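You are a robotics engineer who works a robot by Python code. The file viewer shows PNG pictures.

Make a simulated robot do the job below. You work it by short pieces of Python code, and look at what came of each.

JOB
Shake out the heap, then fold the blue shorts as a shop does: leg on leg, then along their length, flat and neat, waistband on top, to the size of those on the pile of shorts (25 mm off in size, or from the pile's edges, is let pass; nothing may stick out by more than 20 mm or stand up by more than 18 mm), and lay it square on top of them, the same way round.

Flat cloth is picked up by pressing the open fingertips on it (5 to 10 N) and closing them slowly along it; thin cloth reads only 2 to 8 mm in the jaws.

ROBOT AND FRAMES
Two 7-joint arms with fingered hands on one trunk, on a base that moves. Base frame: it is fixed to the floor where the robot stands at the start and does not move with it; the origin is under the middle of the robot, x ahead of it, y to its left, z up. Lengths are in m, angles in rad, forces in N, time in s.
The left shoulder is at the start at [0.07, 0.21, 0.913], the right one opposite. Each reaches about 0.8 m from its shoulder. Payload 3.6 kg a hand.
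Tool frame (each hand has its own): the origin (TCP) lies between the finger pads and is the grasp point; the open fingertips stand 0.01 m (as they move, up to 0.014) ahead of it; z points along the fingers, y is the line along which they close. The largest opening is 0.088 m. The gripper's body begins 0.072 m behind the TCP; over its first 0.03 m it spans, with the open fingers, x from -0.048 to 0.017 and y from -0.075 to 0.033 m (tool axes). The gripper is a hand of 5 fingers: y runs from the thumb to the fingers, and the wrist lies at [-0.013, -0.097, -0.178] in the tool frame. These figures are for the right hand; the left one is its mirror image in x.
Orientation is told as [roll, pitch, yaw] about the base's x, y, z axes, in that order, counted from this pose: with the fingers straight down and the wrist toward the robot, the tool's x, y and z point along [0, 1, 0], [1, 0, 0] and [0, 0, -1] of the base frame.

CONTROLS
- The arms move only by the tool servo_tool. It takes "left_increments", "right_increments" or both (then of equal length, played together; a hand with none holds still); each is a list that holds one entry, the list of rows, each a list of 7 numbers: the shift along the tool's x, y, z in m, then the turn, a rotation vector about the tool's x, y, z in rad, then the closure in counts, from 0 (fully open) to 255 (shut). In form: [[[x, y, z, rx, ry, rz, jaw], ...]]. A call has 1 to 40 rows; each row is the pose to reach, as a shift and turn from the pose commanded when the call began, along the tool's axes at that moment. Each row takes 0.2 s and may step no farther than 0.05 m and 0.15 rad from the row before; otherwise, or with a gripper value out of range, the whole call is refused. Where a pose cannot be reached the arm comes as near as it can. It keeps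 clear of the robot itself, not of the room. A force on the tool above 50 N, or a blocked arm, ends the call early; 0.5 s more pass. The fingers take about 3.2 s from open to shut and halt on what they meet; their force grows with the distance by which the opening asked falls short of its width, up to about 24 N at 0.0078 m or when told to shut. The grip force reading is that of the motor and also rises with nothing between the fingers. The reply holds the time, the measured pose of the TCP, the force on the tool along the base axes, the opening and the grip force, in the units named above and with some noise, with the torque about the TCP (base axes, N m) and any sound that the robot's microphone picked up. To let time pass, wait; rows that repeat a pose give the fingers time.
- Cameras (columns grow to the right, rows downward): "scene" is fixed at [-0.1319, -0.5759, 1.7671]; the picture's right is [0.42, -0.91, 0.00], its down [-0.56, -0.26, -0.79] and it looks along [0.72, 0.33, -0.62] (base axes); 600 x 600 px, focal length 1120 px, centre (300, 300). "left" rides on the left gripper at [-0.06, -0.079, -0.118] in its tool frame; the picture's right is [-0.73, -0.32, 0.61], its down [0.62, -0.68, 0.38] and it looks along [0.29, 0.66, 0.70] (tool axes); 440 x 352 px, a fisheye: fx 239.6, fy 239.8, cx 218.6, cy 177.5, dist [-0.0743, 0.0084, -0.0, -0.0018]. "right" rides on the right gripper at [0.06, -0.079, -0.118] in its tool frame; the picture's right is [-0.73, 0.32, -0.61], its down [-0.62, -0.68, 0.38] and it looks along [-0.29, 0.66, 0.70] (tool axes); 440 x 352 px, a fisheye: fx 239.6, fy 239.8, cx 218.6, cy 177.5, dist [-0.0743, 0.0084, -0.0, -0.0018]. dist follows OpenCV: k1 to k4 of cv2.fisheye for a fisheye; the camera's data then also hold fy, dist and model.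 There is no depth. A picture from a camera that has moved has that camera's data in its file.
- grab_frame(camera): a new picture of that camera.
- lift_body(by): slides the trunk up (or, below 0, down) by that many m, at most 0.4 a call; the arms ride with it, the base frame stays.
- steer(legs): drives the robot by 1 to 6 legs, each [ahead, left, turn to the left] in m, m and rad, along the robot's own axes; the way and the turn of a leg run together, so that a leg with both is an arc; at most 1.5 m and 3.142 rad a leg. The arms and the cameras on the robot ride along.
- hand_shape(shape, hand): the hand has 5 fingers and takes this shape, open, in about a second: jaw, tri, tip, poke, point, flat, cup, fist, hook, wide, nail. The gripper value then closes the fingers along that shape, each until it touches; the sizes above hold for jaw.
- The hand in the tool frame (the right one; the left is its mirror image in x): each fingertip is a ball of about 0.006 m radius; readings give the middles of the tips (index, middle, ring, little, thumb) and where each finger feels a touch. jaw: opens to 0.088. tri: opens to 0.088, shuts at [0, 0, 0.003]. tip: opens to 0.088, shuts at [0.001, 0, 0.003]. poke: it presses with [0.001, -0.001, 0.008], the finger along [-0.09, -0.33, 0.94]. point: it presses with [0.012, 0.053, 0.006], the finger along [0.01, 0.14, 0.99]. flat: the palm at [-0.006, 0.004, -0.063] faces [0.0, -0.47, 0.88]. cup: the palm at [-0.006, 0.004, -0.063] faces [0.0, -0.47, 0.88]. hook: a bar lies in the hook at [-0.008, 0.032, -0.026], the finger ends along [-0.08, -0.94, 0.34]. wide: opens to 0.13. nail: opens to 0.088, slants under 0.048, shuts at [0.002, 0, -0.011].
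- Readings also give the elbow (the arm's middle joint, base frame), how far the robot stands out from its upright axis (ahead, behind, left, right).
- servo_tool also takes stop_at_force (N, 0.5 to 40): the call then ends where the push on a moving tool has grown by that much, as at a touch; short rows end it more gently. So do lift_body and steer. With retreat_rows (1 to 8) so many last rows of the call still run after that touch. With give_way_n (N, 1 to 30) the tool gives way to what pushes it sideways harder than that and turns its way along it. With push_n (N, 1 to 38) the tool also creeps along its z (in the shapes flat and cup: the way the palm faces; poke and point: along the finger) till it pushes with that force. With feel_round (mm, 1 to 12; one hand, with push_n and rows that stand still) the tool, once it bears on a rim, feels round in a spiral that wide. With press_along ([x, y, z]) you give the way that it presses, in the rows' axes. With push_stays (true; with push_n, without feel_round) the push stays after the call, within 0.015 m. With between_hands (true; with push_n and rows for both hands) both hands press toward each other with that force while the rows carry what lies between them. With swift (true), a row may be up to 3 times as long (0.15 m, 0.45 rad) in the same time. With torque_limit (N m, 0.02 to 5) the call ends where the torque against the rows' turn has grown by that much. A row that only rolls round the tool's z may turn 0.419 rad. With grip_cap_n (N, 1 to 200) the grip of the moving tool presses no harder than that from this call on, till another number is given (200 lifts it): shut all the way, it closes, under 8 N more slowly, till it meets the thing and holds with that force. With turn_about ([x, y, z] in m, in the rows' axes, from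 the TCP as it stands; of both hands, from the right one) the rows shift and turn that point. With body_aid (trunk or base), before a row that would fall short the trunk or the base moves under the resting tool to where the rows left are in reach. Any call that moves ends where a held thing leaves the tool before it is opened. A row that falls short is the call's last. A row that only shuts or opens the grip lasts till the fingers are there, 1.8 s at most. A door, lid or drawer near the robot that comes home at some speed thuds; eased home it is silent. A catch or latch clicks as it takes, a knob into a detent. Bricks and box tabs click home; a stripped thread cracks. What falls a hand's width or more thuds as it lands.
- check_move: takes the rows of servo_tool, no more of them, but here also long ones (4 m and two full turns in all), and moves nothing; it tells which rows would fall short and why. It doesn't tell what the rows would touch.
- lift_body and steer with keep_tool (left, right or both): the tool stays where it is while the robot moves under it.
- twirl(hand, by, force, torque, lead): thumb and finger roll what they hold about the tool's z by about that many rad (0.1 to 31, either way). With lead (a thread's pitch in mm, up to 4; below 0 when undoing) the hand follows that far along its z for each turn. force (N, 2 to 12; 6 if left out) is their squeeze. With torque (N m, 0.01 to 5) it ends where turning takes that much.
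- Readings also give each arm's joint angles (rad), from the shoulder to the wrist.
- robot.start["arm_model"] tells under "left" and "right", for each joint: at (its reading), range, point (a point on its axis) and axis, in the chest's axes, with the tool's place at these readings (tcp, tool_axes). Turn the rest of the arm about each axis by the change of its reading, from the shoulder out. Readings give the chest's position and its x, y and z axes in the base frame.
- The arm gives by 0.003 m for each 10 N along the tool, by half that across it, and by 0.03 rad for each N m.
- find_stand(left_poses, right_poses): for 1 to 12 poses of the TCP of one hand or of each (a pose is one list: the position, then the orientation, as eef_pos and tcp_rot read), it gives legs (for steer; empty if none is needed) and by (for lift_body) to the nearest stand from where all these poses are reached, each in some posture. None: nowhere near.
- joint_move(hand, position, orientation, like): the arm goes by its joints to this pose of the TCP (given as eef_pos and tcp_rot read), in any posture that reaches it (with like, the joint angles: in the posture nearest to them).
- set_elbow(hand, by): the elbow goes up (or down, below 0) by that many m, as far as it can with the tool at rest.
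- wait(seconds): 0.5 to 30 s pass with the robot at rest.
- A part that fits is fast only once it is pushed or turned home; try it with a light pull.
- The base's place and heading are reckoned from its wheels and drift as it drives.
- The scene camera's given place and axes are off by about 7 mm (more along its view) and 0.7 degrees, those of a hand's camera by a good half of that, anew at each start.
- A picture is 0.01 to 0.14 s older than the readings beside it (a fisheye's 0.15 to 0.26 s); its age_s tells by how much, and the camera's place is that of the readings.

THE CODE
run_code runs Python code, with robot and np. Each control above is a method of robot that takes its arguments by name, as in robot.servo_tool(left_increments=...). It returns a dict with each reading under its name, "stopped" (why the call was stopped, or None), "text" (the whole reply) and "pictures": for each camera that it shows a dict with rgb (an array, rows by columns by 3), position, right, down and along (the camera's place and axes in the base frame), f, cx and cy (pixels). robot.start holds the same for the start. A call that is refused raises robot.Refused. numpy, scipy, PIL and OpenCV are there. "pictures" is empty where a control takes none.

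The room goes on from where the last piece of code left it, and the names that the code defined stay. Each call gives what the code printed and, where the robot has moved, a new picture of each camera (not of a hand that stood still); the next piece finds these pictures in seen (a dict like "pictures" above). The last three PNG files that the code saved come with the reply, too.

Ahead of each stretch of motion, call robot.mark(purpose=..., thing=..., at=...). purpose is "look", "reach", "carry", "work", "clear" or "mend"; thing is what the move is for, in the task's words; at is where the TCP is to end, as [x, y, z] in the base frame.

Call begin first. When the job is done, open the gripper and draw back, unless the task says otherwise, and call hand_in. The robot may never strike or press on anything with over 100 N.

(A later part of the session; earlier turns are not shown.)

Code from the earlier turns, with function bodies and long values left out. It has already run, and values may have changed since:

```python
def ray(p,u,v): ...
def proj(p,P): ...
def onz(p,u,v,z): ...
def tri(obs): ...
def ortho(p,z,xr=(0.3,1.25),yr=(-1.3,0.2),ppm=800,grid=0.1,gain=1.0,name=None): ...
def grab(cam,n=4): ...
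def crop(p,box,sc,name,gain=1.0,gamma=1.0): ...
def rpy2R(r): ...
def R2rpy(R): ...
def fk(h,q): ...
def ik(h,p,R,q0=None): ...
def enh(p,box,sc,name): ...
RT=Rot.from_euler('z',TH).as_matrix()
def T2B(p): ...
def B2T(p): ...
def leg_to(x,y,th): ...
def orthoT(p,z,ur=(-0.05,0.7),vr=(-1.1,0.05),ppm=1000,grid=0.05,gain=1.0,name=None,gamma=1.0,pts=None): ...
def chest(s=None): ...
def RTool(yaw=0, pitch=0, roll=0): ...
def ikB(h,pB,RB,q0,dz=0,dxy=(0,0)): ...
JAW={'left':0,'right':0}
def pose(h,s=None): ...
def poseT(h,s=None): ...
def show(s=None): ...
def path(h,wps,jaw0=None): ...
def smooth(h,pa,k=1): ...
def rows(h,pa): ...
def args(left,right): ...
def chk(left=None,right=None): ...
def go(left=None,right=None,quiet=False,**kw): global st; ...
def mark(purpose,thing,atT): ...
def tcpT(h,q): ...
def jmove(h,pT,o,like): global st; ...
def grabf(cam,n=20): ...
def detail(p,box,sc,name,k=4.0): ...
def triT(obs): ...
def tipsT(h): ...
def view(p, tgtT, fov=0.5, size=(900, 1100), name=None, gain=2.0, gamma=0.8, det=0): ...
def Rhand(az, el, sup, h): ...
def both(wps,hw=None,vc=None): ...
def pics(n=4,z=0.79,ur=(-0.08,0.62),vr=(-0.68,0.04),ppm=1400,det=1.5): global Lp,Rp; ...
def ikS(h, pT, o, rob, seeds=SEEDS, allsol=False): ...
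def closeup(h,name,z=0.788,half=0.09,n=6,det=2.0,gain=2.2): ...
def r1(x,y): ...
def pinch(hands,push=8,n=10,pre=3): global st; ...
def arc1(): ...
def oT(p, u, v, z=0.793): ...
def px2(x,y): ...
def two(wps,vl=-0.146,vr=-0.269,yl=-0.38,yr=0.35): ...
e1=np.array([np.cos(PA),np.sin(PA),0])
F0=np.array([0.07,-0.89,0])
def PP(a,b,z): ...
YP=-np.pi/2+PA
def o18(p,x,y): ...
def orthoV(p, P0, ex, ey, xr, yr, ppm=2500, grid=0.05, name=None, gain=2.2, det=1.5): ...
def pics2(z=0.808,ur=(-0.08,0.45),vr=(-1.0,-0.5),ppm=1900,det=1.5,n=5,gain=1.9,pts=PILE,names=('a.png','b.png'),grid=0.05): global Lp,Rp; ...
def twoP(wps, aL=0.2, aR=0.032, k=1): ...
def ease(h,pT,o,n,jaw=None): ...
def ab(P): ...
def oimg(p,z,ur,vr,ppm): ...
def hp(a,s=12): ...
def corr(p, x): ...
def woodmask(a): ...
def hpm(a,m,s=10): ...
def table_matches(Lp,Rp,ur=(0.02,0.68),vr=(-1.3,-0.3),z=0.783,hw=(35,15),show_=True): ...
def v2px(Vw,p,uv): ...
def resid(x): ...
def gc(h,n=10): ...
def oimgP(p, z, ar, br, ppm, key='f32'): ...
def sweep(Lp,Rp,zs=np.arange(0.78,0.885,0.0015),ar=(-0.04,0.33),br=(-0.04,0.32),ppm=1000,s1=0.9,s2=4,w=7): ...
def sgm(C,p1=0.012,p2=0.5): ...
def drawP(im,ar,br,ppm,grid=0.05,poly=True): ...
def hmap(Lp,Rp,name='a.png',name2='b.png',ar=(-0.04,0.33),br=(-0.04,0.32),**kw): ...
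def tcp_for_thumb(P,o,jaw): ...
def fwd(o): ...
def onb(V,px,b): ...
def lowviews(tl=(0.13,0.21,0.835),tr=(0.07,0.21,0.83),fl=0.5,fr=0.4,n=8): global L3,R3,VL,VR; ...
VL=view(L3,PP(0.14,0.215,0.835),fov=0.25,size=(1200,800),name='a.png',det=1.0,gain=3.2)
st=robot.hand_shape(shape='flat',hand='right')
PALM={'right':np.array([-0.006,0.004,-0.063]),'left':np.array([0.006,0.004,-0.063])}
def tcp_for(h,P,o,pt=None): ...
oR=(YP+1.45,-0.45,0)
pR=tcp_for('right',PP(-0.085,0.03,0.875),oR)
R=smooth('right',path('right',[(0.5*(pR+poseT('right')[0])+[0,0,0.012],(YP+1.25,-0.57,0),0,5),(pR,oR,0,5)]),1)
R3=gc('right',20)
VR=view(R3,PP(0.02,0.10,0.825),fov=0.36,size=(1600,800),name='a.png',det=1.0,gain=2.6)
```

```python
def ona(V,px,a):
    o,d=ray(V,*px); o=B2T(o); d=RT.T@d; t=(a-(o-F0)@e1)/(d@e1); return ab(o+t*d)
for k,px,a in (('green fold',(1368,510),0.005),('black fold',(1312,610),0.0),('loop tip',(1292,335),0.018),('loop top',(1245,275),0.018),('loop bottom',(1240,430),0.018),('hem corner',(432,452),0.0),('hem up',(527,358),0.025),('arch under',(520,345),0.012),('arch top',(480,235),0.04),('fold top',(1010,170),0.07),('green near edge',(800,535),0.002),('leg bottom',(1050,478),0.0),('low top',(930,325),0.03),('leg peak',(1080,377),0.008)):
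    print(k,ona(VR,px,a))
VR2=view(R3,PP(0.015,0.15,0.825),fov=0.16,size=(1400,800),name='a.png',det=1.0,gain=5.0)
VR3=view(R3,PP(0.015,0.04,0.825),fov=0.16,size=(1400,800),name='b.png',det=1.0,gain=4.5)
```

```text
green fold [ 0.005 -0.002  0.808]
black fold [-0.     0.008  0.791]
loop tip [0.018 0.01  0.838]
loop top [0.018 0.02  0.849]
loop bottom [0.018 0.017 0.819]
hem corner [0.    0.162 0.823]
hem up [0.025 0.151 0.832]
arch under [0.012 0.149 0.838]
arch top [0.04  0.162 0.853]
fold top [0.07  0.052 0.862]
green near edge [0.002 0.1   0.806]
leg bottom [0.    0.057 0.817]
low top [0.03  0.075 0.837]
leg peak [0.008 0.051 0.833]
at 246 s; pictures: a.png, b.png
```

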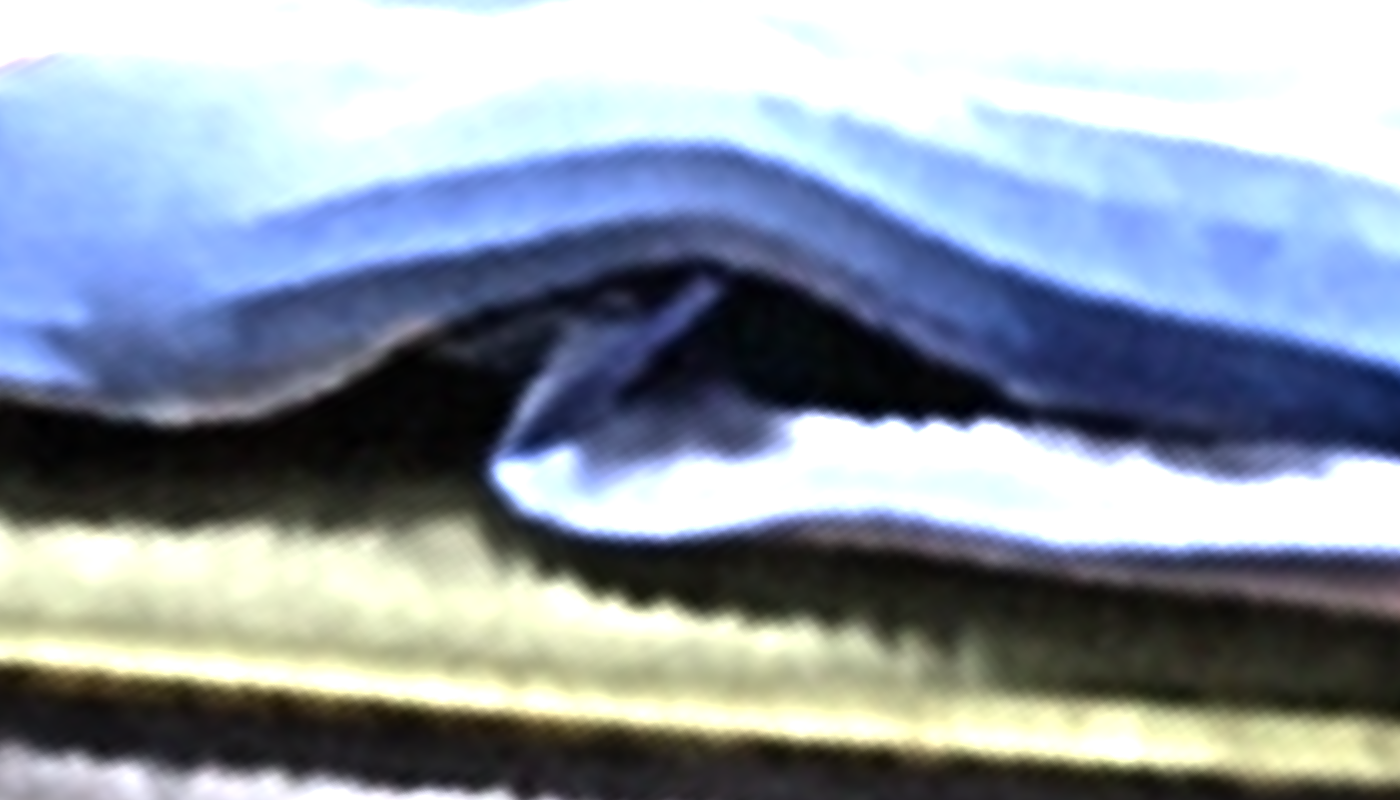

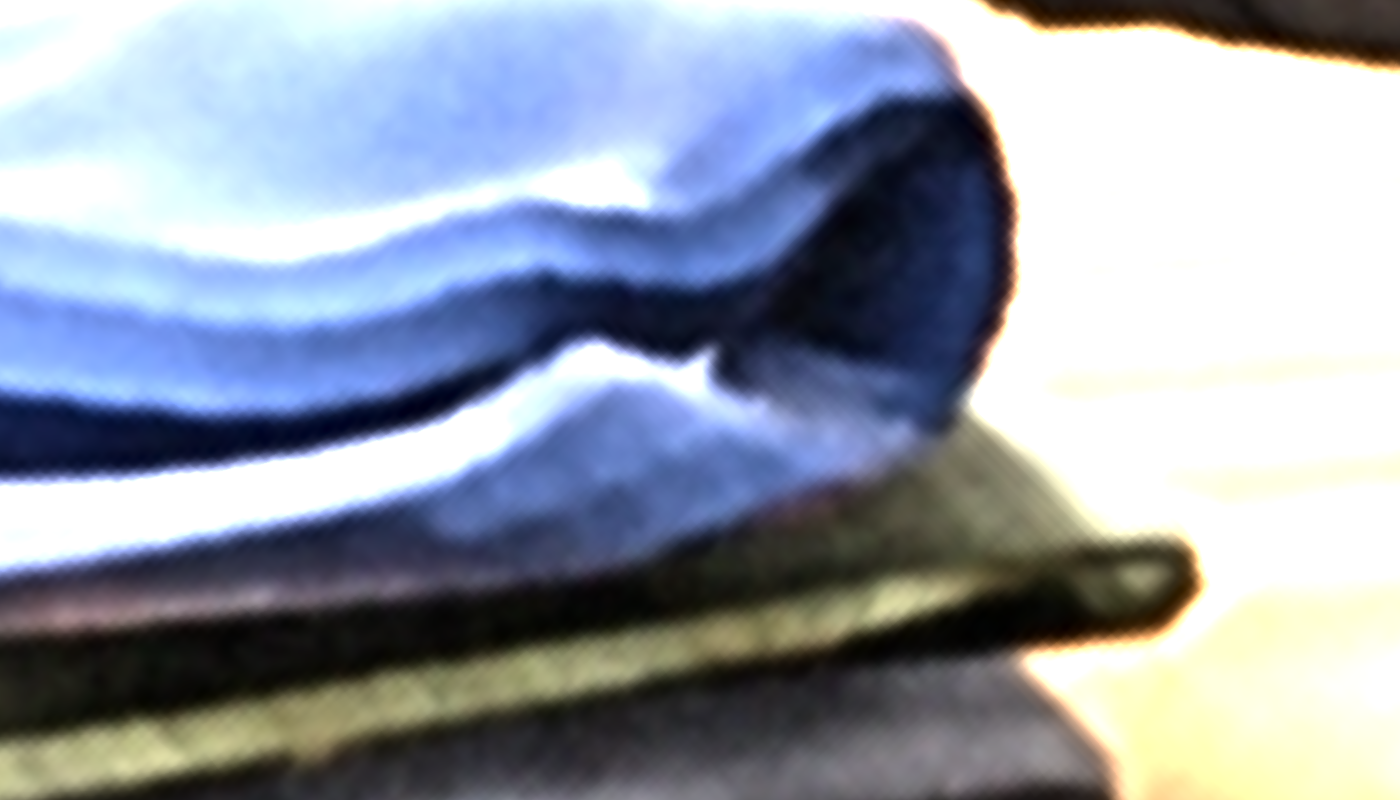

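```python
oR=(YP+1.55,-0.48,0)
p1=tcp_for('right',PP(0.025,0.052,0.876),oR); p2=tcp_for('right',PP(0.03,0.043,0.842),oR)
R=smooth('right',path('right',[(p1,oR,0,5),(p2,oR,0,5)]),1)
r=chk(None,R)
if 'every row' in r['text']:
    mark('work','blue shorts (smooth the fold)',p2)
    go(None,R)
    print([ab(t) for t in tipsT('right')])
    go(None,path('right',[(None,None,0,8)]),push_n=8)
    print([ab(t) for t in tipsT('right')])
    lowviews(tl=(0.1,0.1,0.835),fl=0.35,tr=(0.03,0.1,0.83),fr=0.6)
```

```text
every row is in reach
right fingertips at the last pose, as now bent (base frame): [[0.84, -0.772, 0.838], [0.853, -0.788, 0.839], [0.85, -0.808, 0.839], [0.834, -0.831, 0.84], [0.796, -0.758, 0.84]]
t 248.7 stopped None
left T [ 0.2158 -0.5851  0.8775] ypr [-1.64  -0.845  0.002] F [ 0.8 -1.3 -3.5] open 0.03 gf 0.0 q [0.087, 1.306, -0.941, 2.073, -1.642, -0.552, 2.576]
right T [ 0.1227 -0.8377  0.7835] ypr [ 0.054 -0.48  -0.005] F [0.6 1.5 0.3] open 0.0 gf 0.1 q [0.916, 0.199, -1.222, 0.728, -0.862, 0.599, 1.59]
  > right joints allow a turn about the tool's z of: [2.618, -0.175]
[array([0.119, 0.058, 0.839]), array([0.129, 0.038, 0.839]), array([0.119, 0.021, 0.839]), array([0.098, 0.001, 0.84 ]), array([0.081, 0.082, 0.84 ])]
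t 251.0 stopped None
left T [ 0.2158 -0.585   0.8775] ypr [-1.64  -0.845  0.002] F [ 0.9 -1.5 -3.3] open 0.03 gf 0.1 q [0.089, 1.304, -0.941, 2.073, -1.642, -0.552, 2.576]
right T [ 0.1221 -0.8375  0.7691] ypr [ 0.056 -0.482 -0.005] F [1.3 1.2 3. ] open 0.0807 gf 0.1 q [0.899, 0.148, -1.182, 0.623, -0.838, 0.641, 1.499]
  > right joints allow a turn about the tool's z of: [2.618, -0.175]
[array([0.117, 0.058, 0.824]), array([0.128, 0.038, 0.825]), array([0.118, 0.019, 0.826]), array([0.098, 0.001, 0.826]), array([0.08 , 0.082, 0.825])]
[array([0.162, 0.279, 0.89 ]), array([0.17 , 0.305, 0.861])] [array([0.117, 0.058, 0.824]), array([0.08 , 0.082, 0.825])]
at 251 s; pictures: scene, right, a.png, b.png
```

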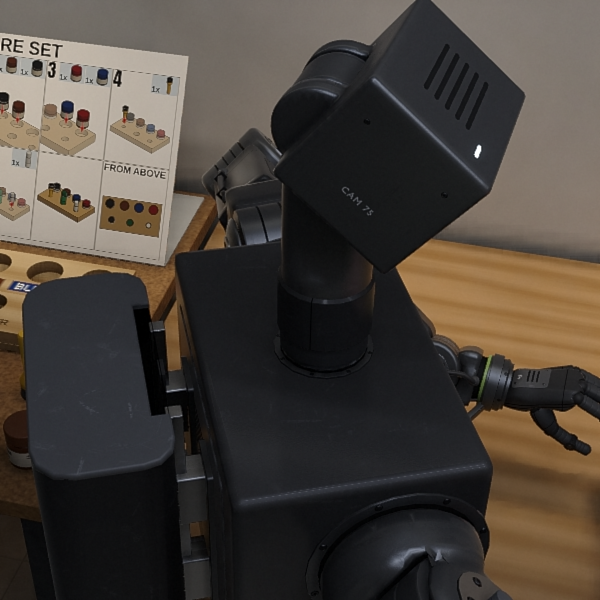

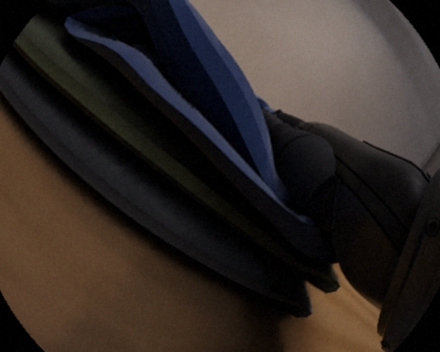

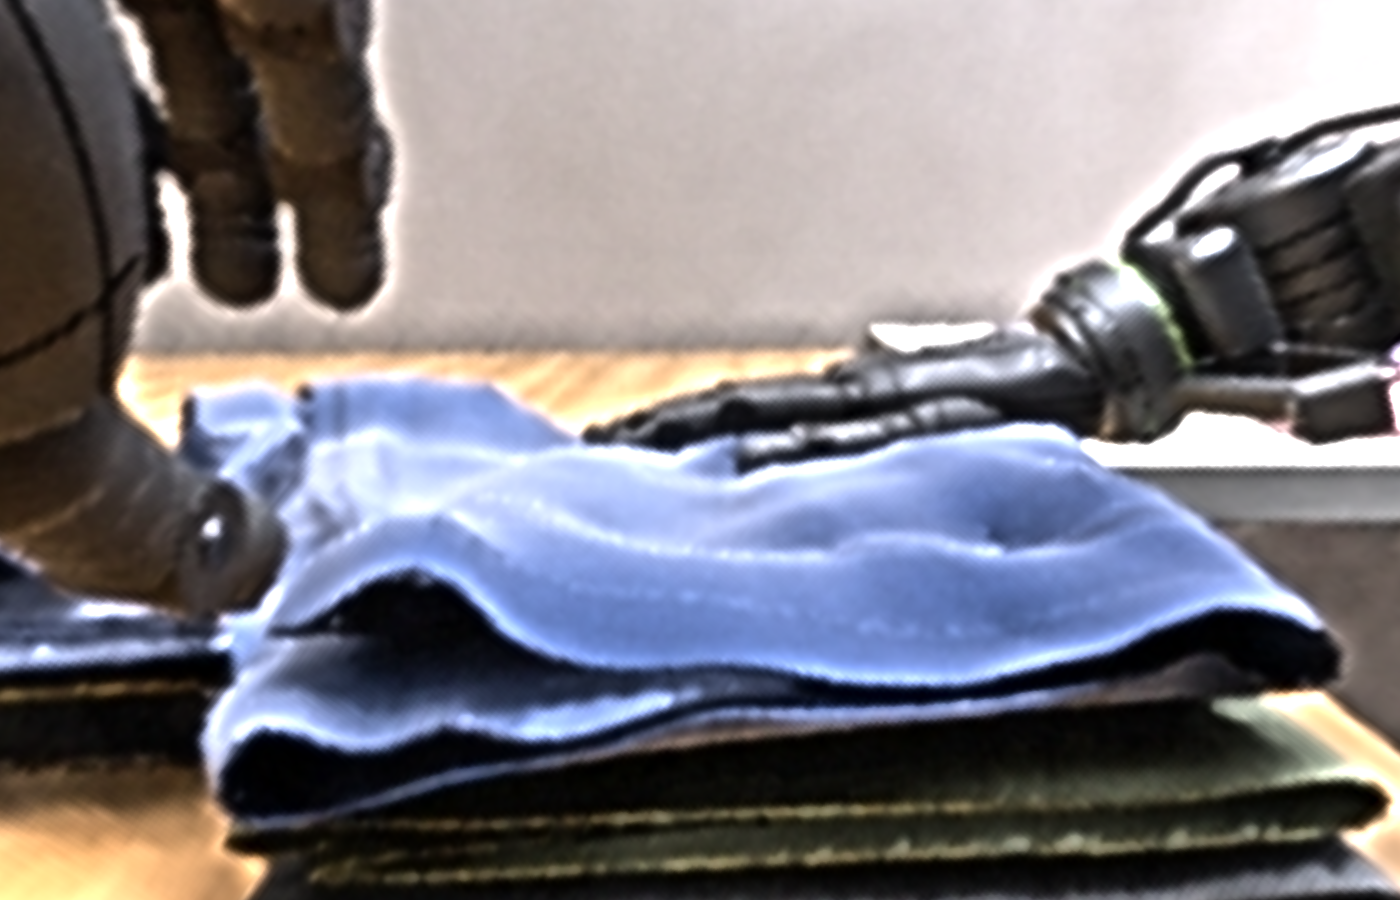

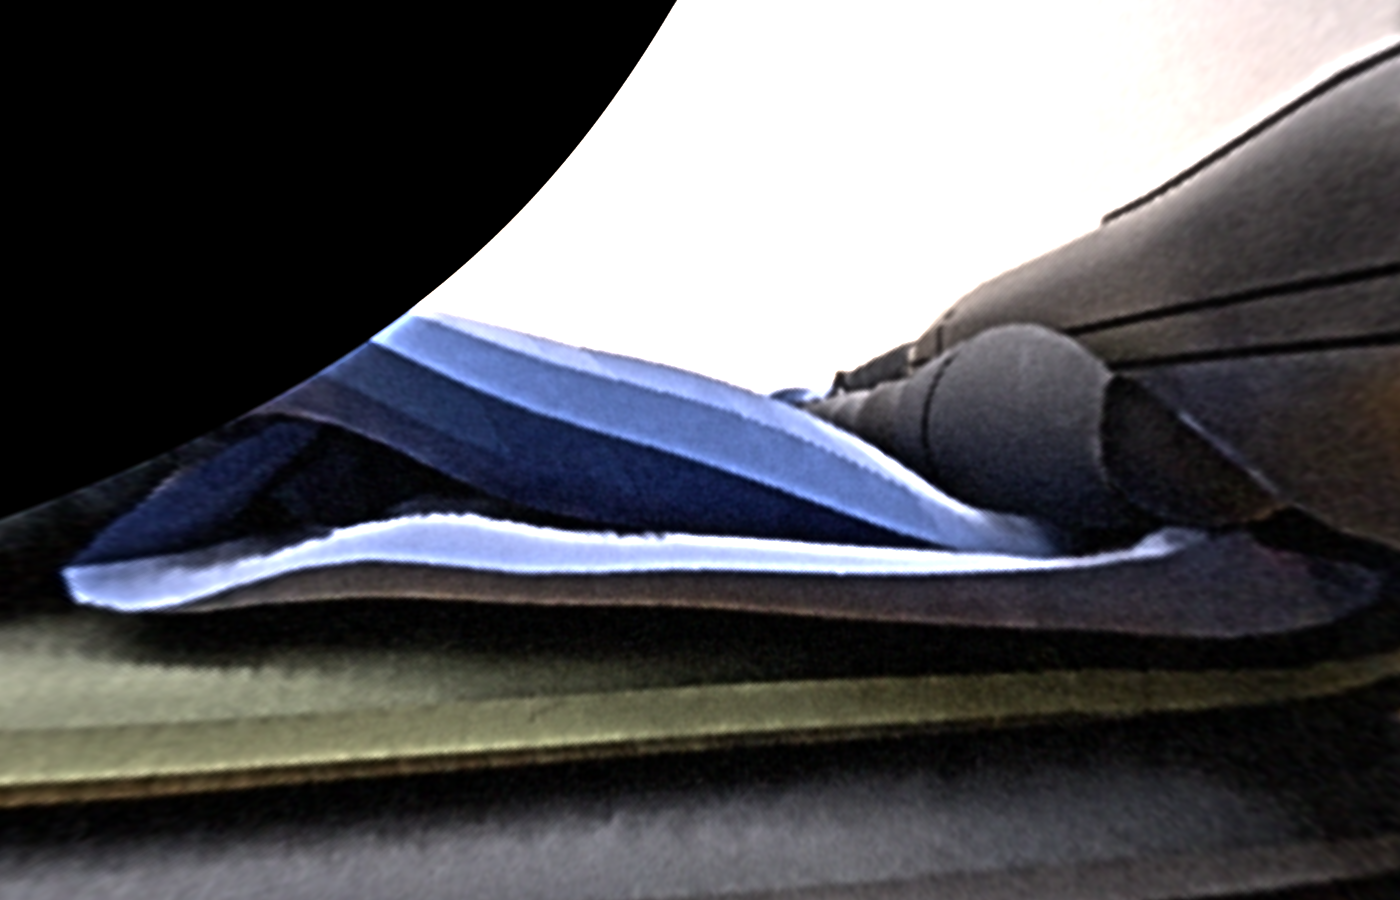

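```python
go(None,path('right',[(None,None,0,12)]),push_n=10)
print([ab(t) for t in tipsT('right')])
p3=tcp_for('right',PP(0.03,0.04,0.885),oR)
R=path('right',[(p3,oR,0,6)])
go(None,R)
lowviews(tl=(0.1,0.1,0.835),fl=0.35,tr=(0.03,0.08,0.83),fr=0.6)
```

```text
t 254.1 stopped None
left T [ 0.2156 -0.5847  0.8776] ypr [-1.64  -0.845  0.002] F [ 1.2 -1.3 -3.2] open 0.03 gf 0.1 q [0.089, 1.304, -0.941, 2.072, -1.644, -0.55, 2.578]
right T [ 0.1226 -0.838   0.7597] ypr [ 0.054 -0.485 -0.005] F [1.  1.9 6.8] open 0.0 gf 0.0 q [0.897, 0.094, -1.145, 0.508, -0.815, 0.686, 1.419]
  > right joints allow a turn about the tool's z of: [2.618, 0.0]
[array([0.118, 0.057, 0.816]), array([0.127, 0.037, 0.817]), array([0.119, 0.019, 0.818]), array([0.098, 0.001, 0.816]), array([0.08 , 0.077, 0.818])]
t 256.0 stopped None
left T [ 0.216  -0.5852  0.8774] ypr [-1.64  -0.845  0.002] F [ 1.2 -1.1 -3.4] open 0.03 gf 0.1 q [0.087, 1.306, -0.941, 2.073, -1.644, -0.552, 2.578]
right T [ 0.1226 -0.8404  0.825 ] ypr [ 0.051 -0.477  0.003] F [ 1.4  1.  -0.2] open 0.0 gf 0.1 q [0.993, 0.297, -1.314, 0.916, -0.901, 0.539, 1.789]
  > right joints allow a turn about the tool's z of: [0.349, -0.349]
[array([0.162, 0.278, 0.89 ]), array([0.17 , 0.305, 0.861])] [array([0.116, 0.054, 0.873]), array([0.081, 0.077, 0.882])]
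at 256 s; pictures: scene, right, a.png, b.png
```

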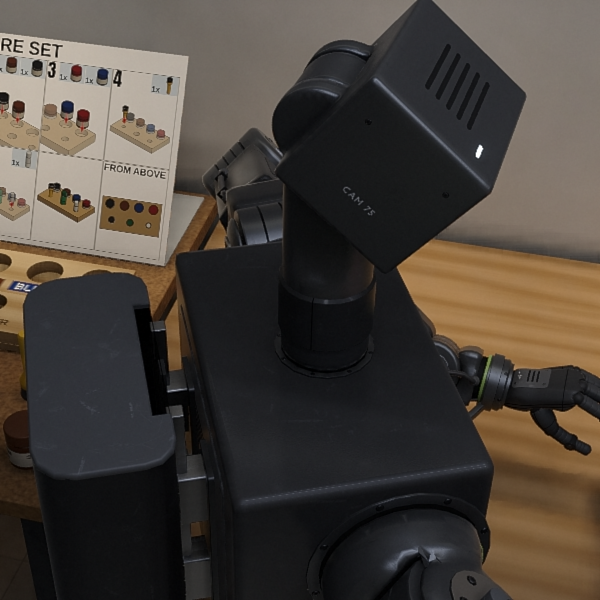

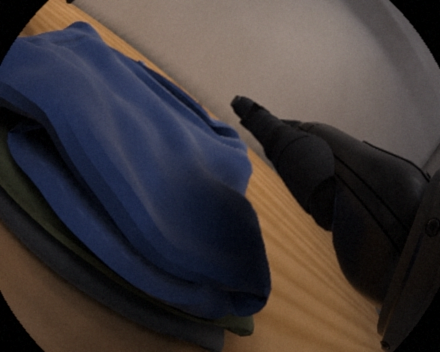

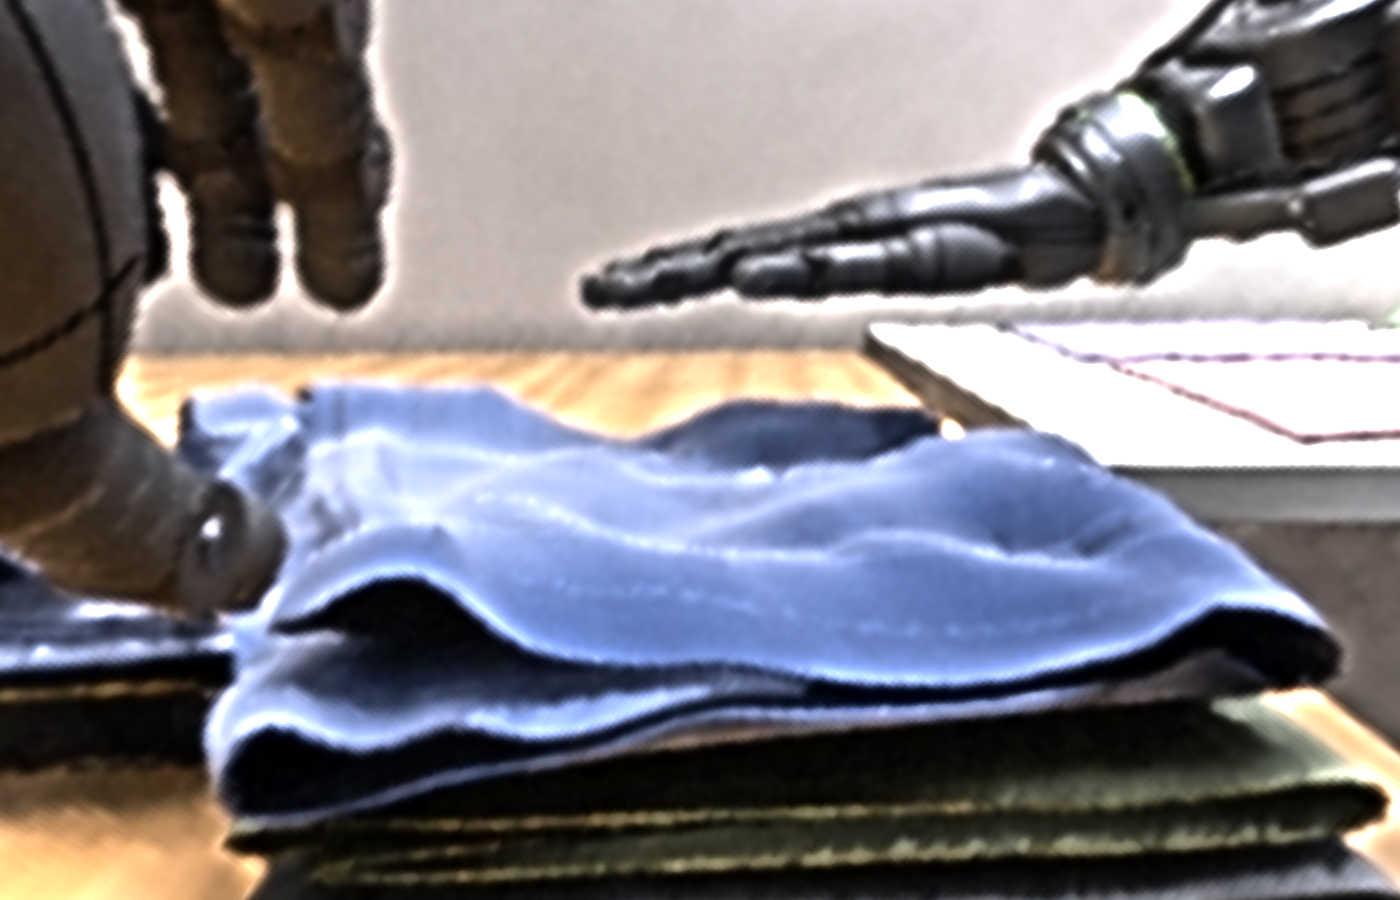

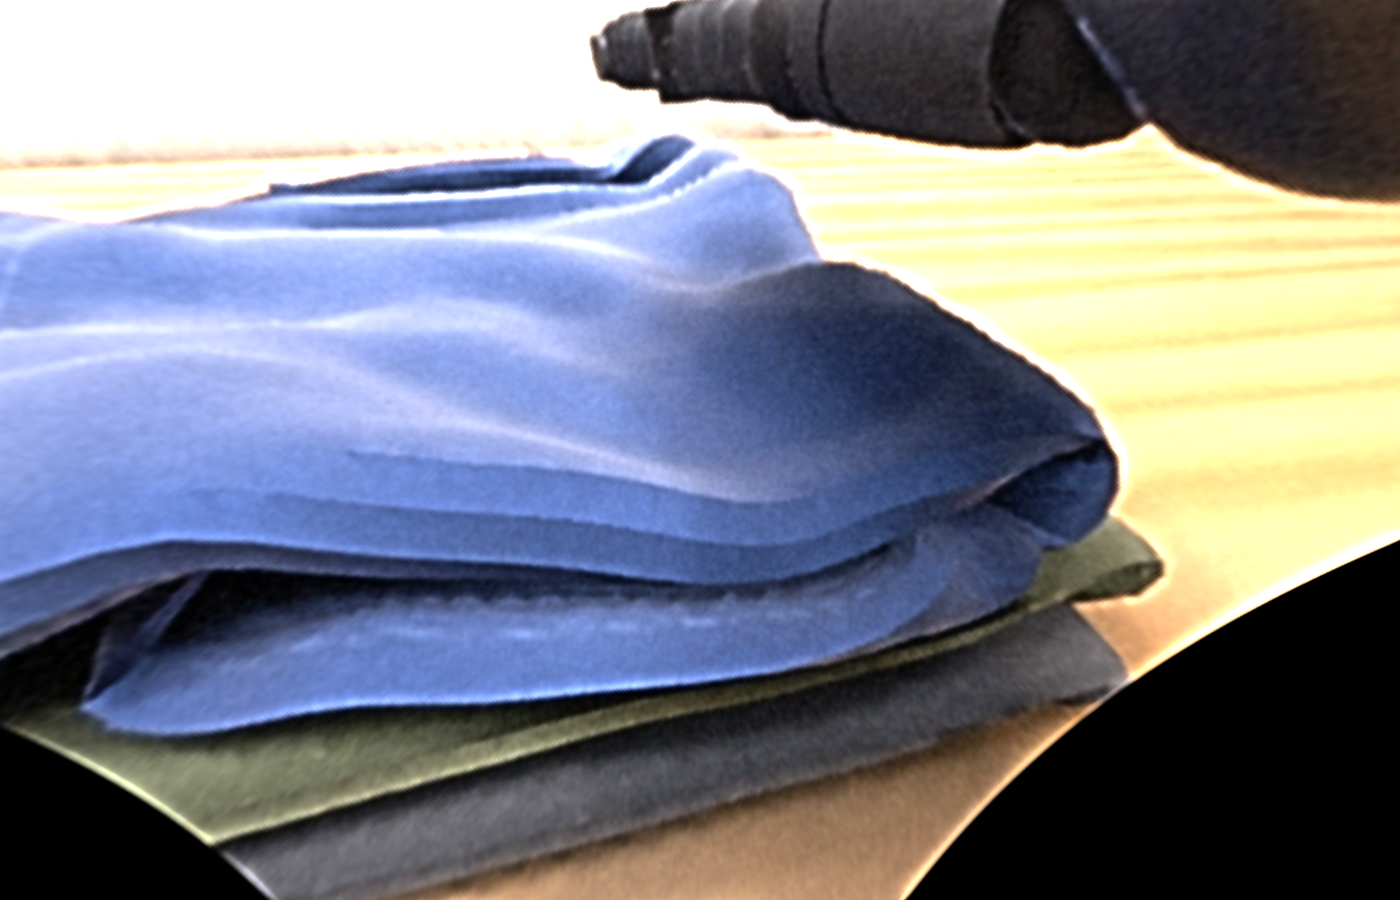

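```python
for k,px,b in (('fold top',(750,402),0.025),('fold near',(910,408),0.02),('fold dip',(630,438),0.025),('fold left',(400,385),0.03),('fold far',(230,392),0.035),('bump',(1010,432),0.15),('ridge',(600,445),0.12),('band hump',(420,525),0.25)):
    print(k,onb(VL,px,b))
F={'fold top':((745,403),(835,262)),'loop tip top':((932,416),(1100,436)),'outer layer corner':((305,388),(735,153)),'inner corner':((186,398),(680,136))}
for k,(a,b) in F.items():
    P,e=triT([(VL,*a),(VR,*b)]); print(k,ab(P),np.round(e,4))
for k,px,a in (('green fold',(1165,570),0.005),('loop tip',(1118,480),0.012),('hem corner',(85,710),0.0),('hem up',(203,577),0.025)):
    print(k,ona(VR,px,a))
```

```text
fold top [0.076 0.025 0.838]
fold near [0.019 0.02  0.835]
fold dip [0.118 0.025 0.826]
fold left [0.195 0.03  0.846]
fold far [0.249 0.035 0.845]
bump [0.027 0.15  0.847]
ridge [0.128 0.12  0.84 ]
band hump [0.157 0.25  0.85 ]
fold top [0.08  0.032 0.841] [0.002 0.002]
loop tip top [0.01  0.017 0.832] [0.0011 0.0011]
outer layer corner [0.231 0.006 0.842] [0.0002 0.0002]
inner corner [0.267 0.021 0.843] [0.0015 0.0015]
green fold [ 0.005 -0.006  0.802]
loop tip [0.012 0.006 0.821]
hem corner [-0.     0.157  0.83 ]
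hem up [0.025 0.154 0.826]
at 256 s; pictures: none, as the robot has not moved
```

```python
mark('work','blue shorts (smooth the waistband)',PP(0.16,0.27,0.77))
st=robot.hand_shape(shape='flat',hand='left'); JAW['left']=0
oL=(YP-0.15,-0.46,0); oR=(YP+1.5,-0.47,0)
l1=tcp_for('left',PP(0.158,0.295,0.882),oL); l2=tcp_for('left',PP(0.163,0.297,0.845),oL); l3=tcp_for('left',PP(0.166,0.298,0.822),oL)
r1=tcp_for('right',PP(0.0,0.152,0.878),oR); r2=tcp_for('right',PP(0.0,0.158,0.845),oR); r3=tcp_for('right',PP(0.0,0.163,0.824),oR)
L=smooth('left',path('left',[(l1,oL,0,6),(l2,oL,0,4),(l3,oL,0,5)]),1)+[]
R=smooth('right',path('right',[(r1,oR,0,6),(r2,oR,0,4),(r3,oR,0,5)]),1)
L+= [L[-1]]*4; R+=[R[-1]]*4
r=chk(L,R)
print([ab(t) for t in tipsT('left')])
```

```text
every row is in reach
left fingertips at the last pose, as now bent (base frame): [[0.816, -0.614, 0.814], [0.836, -0.621, 0.812], [0.853, -0.611, 0.812], [0.868, -0.588, 0.813], [0.783, -0.579, 0.817]]
right fingertips at the last pose, as now bent (base frame): [[0.78, -0.668, 0.819], [0.792, -0.685, 0.815], [0.788, -0.705, 0.821], [0.772, -0.727, 0.822], [0.737, -0.652, 0.822]]
[array([0.152, 0.257, 0.948]), array([0.171, 0.245, 0.949]), array([0.189, 0.25 , 0.946]), array([0.21 , 0.267, 0.94 ]), array([0.129, 0.297, 0.936])]
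at 257 s; pictures: scene, left
```

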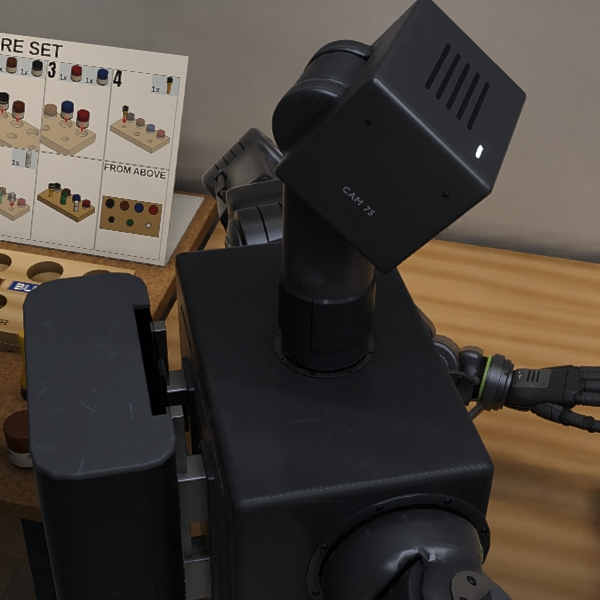

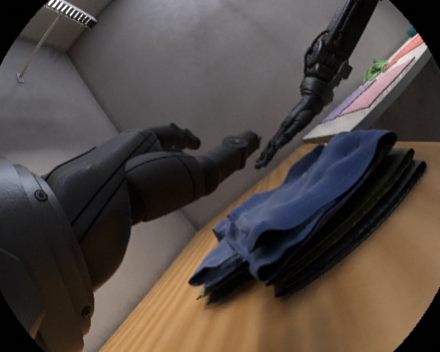

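```python
oL=(YP-0.15,-0.485,0); oR=(YP+1.5,-0.48,0)
l1=tcp_for('left',PP(0.158,0.295,0.882),oL); l2=tcp_for('left',PP(0.163,0.297,0.845),oL); l3=tcp_for('left',PP(0.166,0.298,0.8235),oL)
r1=tcp_for('right',PP(0.0,0.152,0.878),oR); r2=tcp_for('right',PP(0.0,0.158,0.845),oR); r3=tcp_for('right',PP(0.0,0.163,0.823),oR)
L=smooth('left',path('left',[(l1,oL,0,6),(l2,oL,0,4),(l3,oL,0,5)]),1)
R=smooth('right',path('right',[(r1,oR,0,6),(r2,oR,0,4),(r3,oR,0,5)]),1)
L+= [L[-1]]*5; R+=[R[-1]]*5
r=chk(L,R)
if 'every row' in r['text']:
    go(L,R)
    print([ab(t) for t in tipsT('left')],[ab(t) for t in tipsT('right')])
```

```text
every row is in reach
left fingertips at the last pose, as now bent (base frame): [[0.816, -0.615, 0.818], [0.836, -0.621, 0.816], [0.853, -0.611, 0.816], [0.868, -0.588, 0.816], [0.783, -0.579, 0.82]]
right fingertips at the last pose, as now bent (base frame): [[0.78, -0.669, 0.819], [0.792, -0.686, 0.815], [0.788, -0.705, 0.821], [0.772, -0.727, 0.821], [0.737, -0.652, 0.821]]
t 262.5 stopped None
left T [ 0.2053 -0.606   0.7656] ypr [-1.646 -0.485  0.   ] F [-0.1 -1.1  0.5] open 0.0807 gf 0.0 q [0.236, 1.073, -1.04, 1.861, -0.869, -0.255, 1.787]
right T [ 0.0821 -0.7216  0.7662] ypr [ 0.006 -0.48  -0.004] F [0.4 0.7 2.3] open 0.0807 gf 0.1 q [0.909, 0.497, -1.637, 1.435, -1.11, 0.031, 2.098]
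  > left joints allow a turn about the tool's z of: [4.712, -1.571]
  > right joints allow a turn about the tool's z of: [0.0, -4.887]
[array([0.137, 0.213, 0.82 ]), array([0.154, 0.201, 0.823]), array([0.173, 0.205, 0.823]), array([0.195, 0.224, 0.822]), array([0.118, 0.255, 0.822])] [array([0.087, 0.173, 0.823]), array([0.096, 0.153, 0.822]), array([0.086, 0.136, 0.822]), array([0.064, 0.119, 0.824]), array([0.051, 0.201, 0.824])]
at 262 s; pictures: scene, right, left
```

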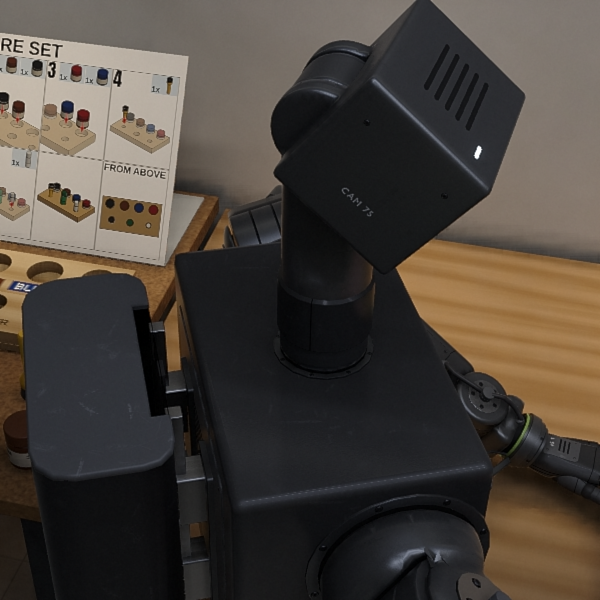

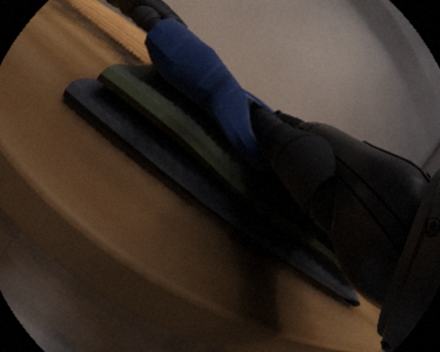

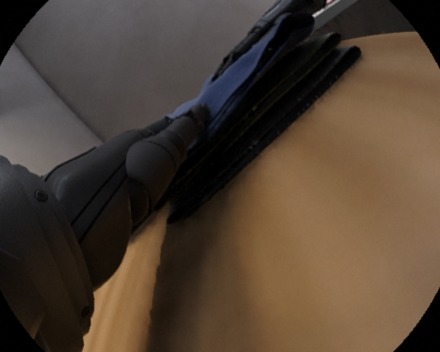

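```python
dz=np.array([0,0,1.])
L=path('left',[(l3-0.007*dz,oL,0,3),(None,None,0,6)]); R=path('right',[(r3-0.006*dz,oR,0,3),(None,None,0,6)])
go(L,R)
l4=tcp_for('left',PP(0.168,0.298,0.885),oL); r4=tcp_for('right',PP(-0.03,0.16,0.885),oR)
L=path('left',[(l3+0.025*dz,oL,0,3),(l4,oL,0,3)]); R=path('right',[(r3+0.028*dz,oR,0,3),(r4,oR,0,3)])
go(L,R)
lowviews(tl=(0.13,0.2,0.83),fl=0.5,tr=(0.04,0.16,0.83),fr=0.6)
```

```text
t 265.2 stopped None
left T [ 0.2051 -0.6059  0.759 ] ypr [-1.647 -0.487  0.   ] F [ 0.3 -1.1  1.3] open 0.0807 gf 0.2 q [0.208, 1.051, -1.011, 1.836, -0.908, -0.237, 1.806]
right T [ 0.0832 -0.721   0.7605] ypr [ 0.005 -0.483 -0.003] F [0.3 0.1 4.1] open 0.0 gf 0.0 q [0.86, 0.487, -1.58, 1.41, -1.121, 0.061, 2.061]
  > left joints allow a turn about the tool's z of: [4.712, -1.571]
  > right joints allow a turn about the tool's z of: [0.0, -4.887]
t 267.1 stopped None
left T [ 0.208  -0.6056  0.8264] ypr [-1.646 -0.483 -0.002] F [ 0.4 -1.1 -1.8] open 0.0 gf 0.1 q [0.421, 1.225, -1.175, 2.051, -0.574, -0.332, 1.627]
right T [ 0.0545 -0.7274  0.8248] ypr [ 0.002 -0.476  0.005] F [ 0.6  1.3 -0.8] open 0.0807 gf 0.1 q [1.244, 0.609, -1.967, 1.674, -1.079, -0.126, 2.327]
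  > left joints allow a turn about the tool's z of: [4.712, -1.222]
  > right joints allow a turn about the tool's z of: [2.443, -4.887]
[array([0.14 , 0.214, 0.882]), array([0.122, 0.255, 0.884])] [array([0.059, 0.17 , 0.88 ]), array([0.023, 0.195, 0.882])]
at 267 s; pictures: scene, right, left, a.png, b.png
```

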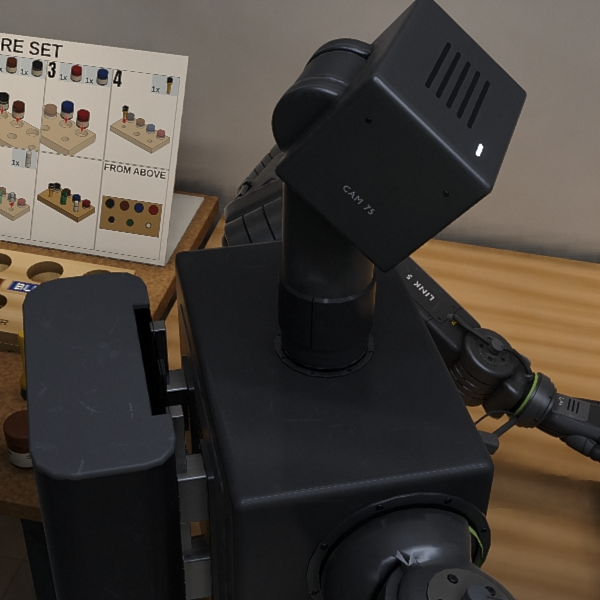

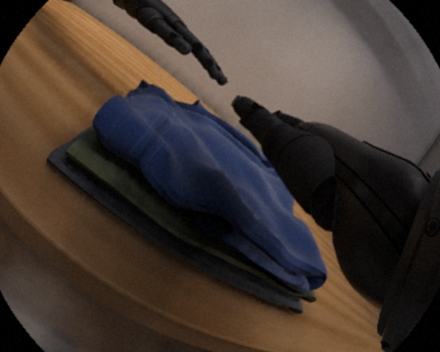

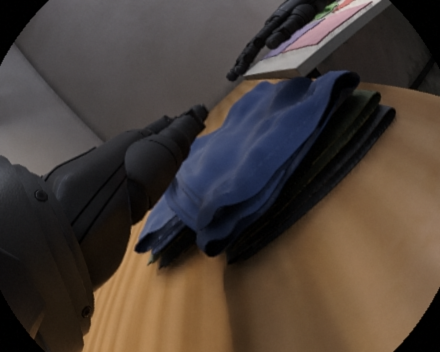

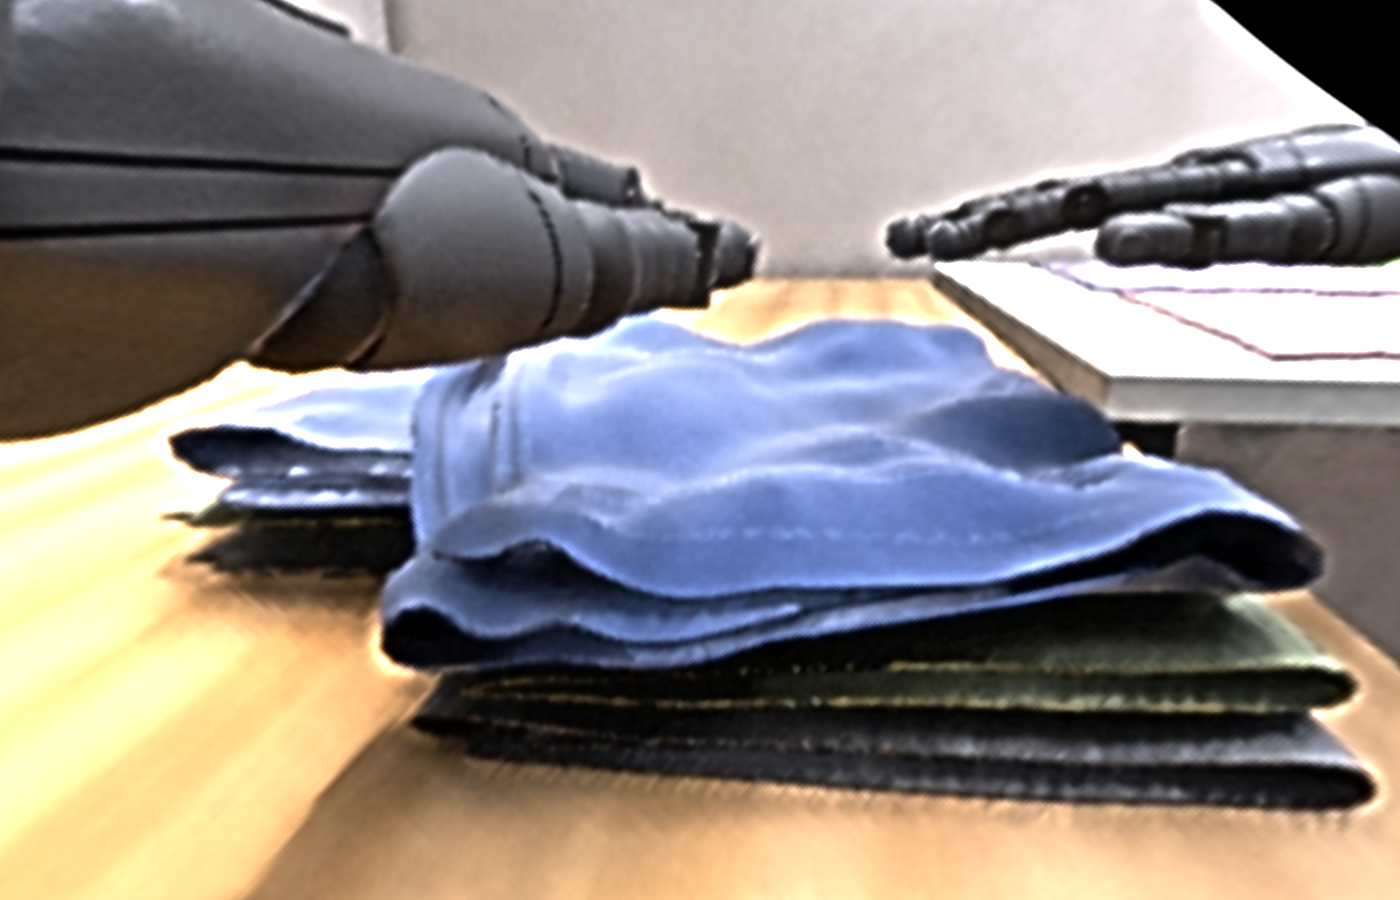

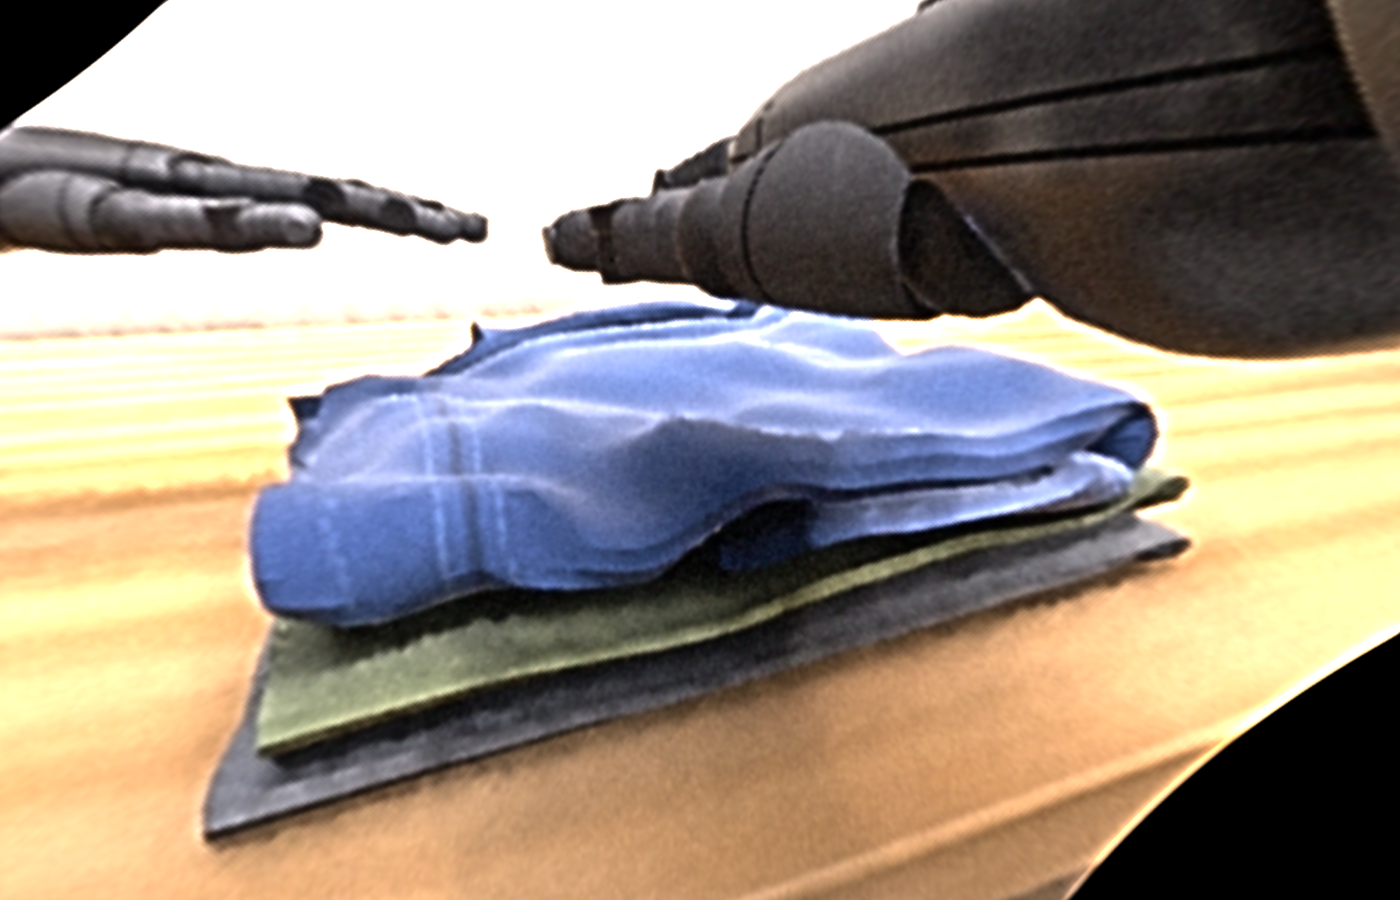

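```python
F={'bump top':((1010,393),(680,418)),'band loop top':((1215,512),(262,487)),'band hump':((555,510),(360,378)),'low corner':((385,615),(290,399)),'hem outer':((172,440),(475,325)),'band ridge':((780,467),(425,398)),'fold top':((835,321),(950,348)),'green near':((1358,688),(258,752)),'black near':((1376,792),(205,836))}
for k,(a,b) in F.items():
    P,e=triT([(VL,*a),(VR,*b)]); print(k,ab(P),np.round(e,4))
for k,px,a in (('flap ridge',(660,303),0.21),('top edge',(650,322),0.19),('fold far',(790,308),0.21)):
    print(k,ona(VR,px,a))
oL=(YP-0.12,-0.38,0)
l1=tcp_for('left',PP(0.205,0.105,0.892),oL); l2=tcp_for('left',PP(0.207,0.098,0.858),oL); l3=tcp_for('left',PP(0.208,0.093,0.830),oL)
L=smooth('left',path('left',[(l1,oL,0,8),(l2,oL,0,3),(l3,oL,0,6)]),1); L+=[L[-1]]*4
r=chk(L,None)
```

```text
bump top [0.04  0.166 0.839] [0.0006 0.0006]
band loop top [0.03  0.26  0.839] [0.0008 0.0008]
band hump [0.158 0.248 0.832] [0.0008 0.0008]
low corner [0.185 0.276 0.821] [0.0003 0.0003]
hem outer [0.282 0.194 0.83 ] [0.0015 0.0015]
band ridge [0.11  0.227 0.835] [0.0001 0.0001]
fold top [0.079 0.035 0.841] [0.0007 0.0007]
green near [-0.003  0.263  0.803] [0. 0.]
black near [-0.002  0.274  0.788] [0.0001 0.0001]
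flap ridge [0.21  0.107 0.847]
top edge [0.19  0.12  0.841]
fold far [0.21  0.029 0.841]
every row is in reach
left fingertips at the last pose, as now bent (base frame): [[0.912, -0.802, 0.821], [0.932, -0.808, 0.819], [0.949, -0.798, 0.821], [0.965, -0.775, 0.823], [0.883, -0.767, 0.825]]
at 267 s; pictures: scene
```

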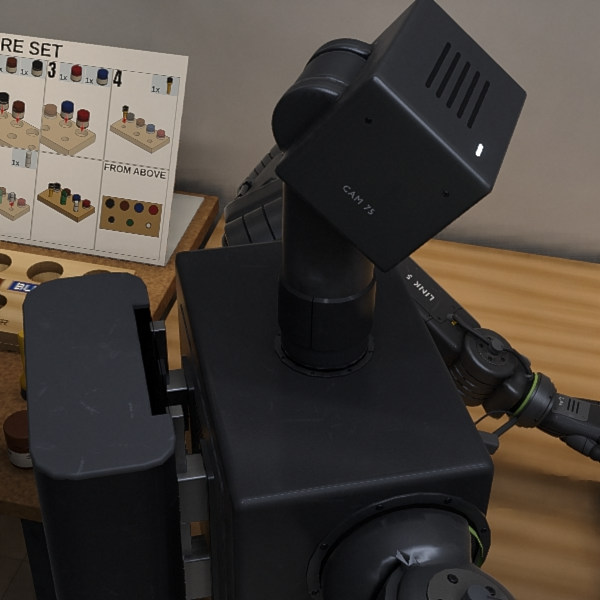

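```python
oL=(YP+0.05,-0.43,0)
W=[((0.180,0.175,0.883),5),((0.183,0.168,0.852),3),((0.212,0.168,0.848),4),((0.226,0.168,0.834),4),((0.226,0.168,0.830),3),((0.226,0.168,0.855),2),((0.215,0.15,0.888),3)]
L=path('left',[(tcp_for('left',PP(*p),oL),oL,0,n) for p,n in W])
r=chk(L,None)
if 'every row' in r['text']:
    mark('work','blue shorts (smooth the side edge)',tcp_for('left',PP(0.226,0.168,0.83),oL))
    go(L,None)
    lowviews(tl=(0.2,0.1,0.83),fl=0.5,tr=(0.12,0.13,0.83),fr=0.4)
```

```text
every row is in reach
left fingertips at the last pose, as now bent (base frame): [[0.919, -0.745, 0.883], [0.94, -0.748, 0.882], [0.955, -0.734, 0.883], [0.966, -0.709, 0.884], [0.884, -0.715, 0.886]]
t 272.5 stopped None
left T [ 0.2695 -0.7477  0.8291] ypr [-1.45  -0.426  0.005] F [ 0.7 -0.7 -0.8] open 0.0 gf 0.0 q [0.923, 0.897, -1.443, 1.616, -0.007, -0.424, 1.323]
right T [ 0.0543 -0.7279  0.8251] ypr [ 0.002 -0.478  0.005] F [ 0.9  0.8 -0.6] open 0.0807 gf 0.0 q [1.25, 0.611, -1.972, 1.679, -1.075, -0.127, 2.325]
  > left joints allow a turn about the tool's z of: [5.411, -1.222]
[array([0.203, 0.062, 0.881]), array([0.177, 0.098, 0.885])] [array([0.058, 0.169, 0.88 ]), array([0.023, 0.194, 0.883])]
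at 272 s; pictures: scene, left, a.png, b.png
```

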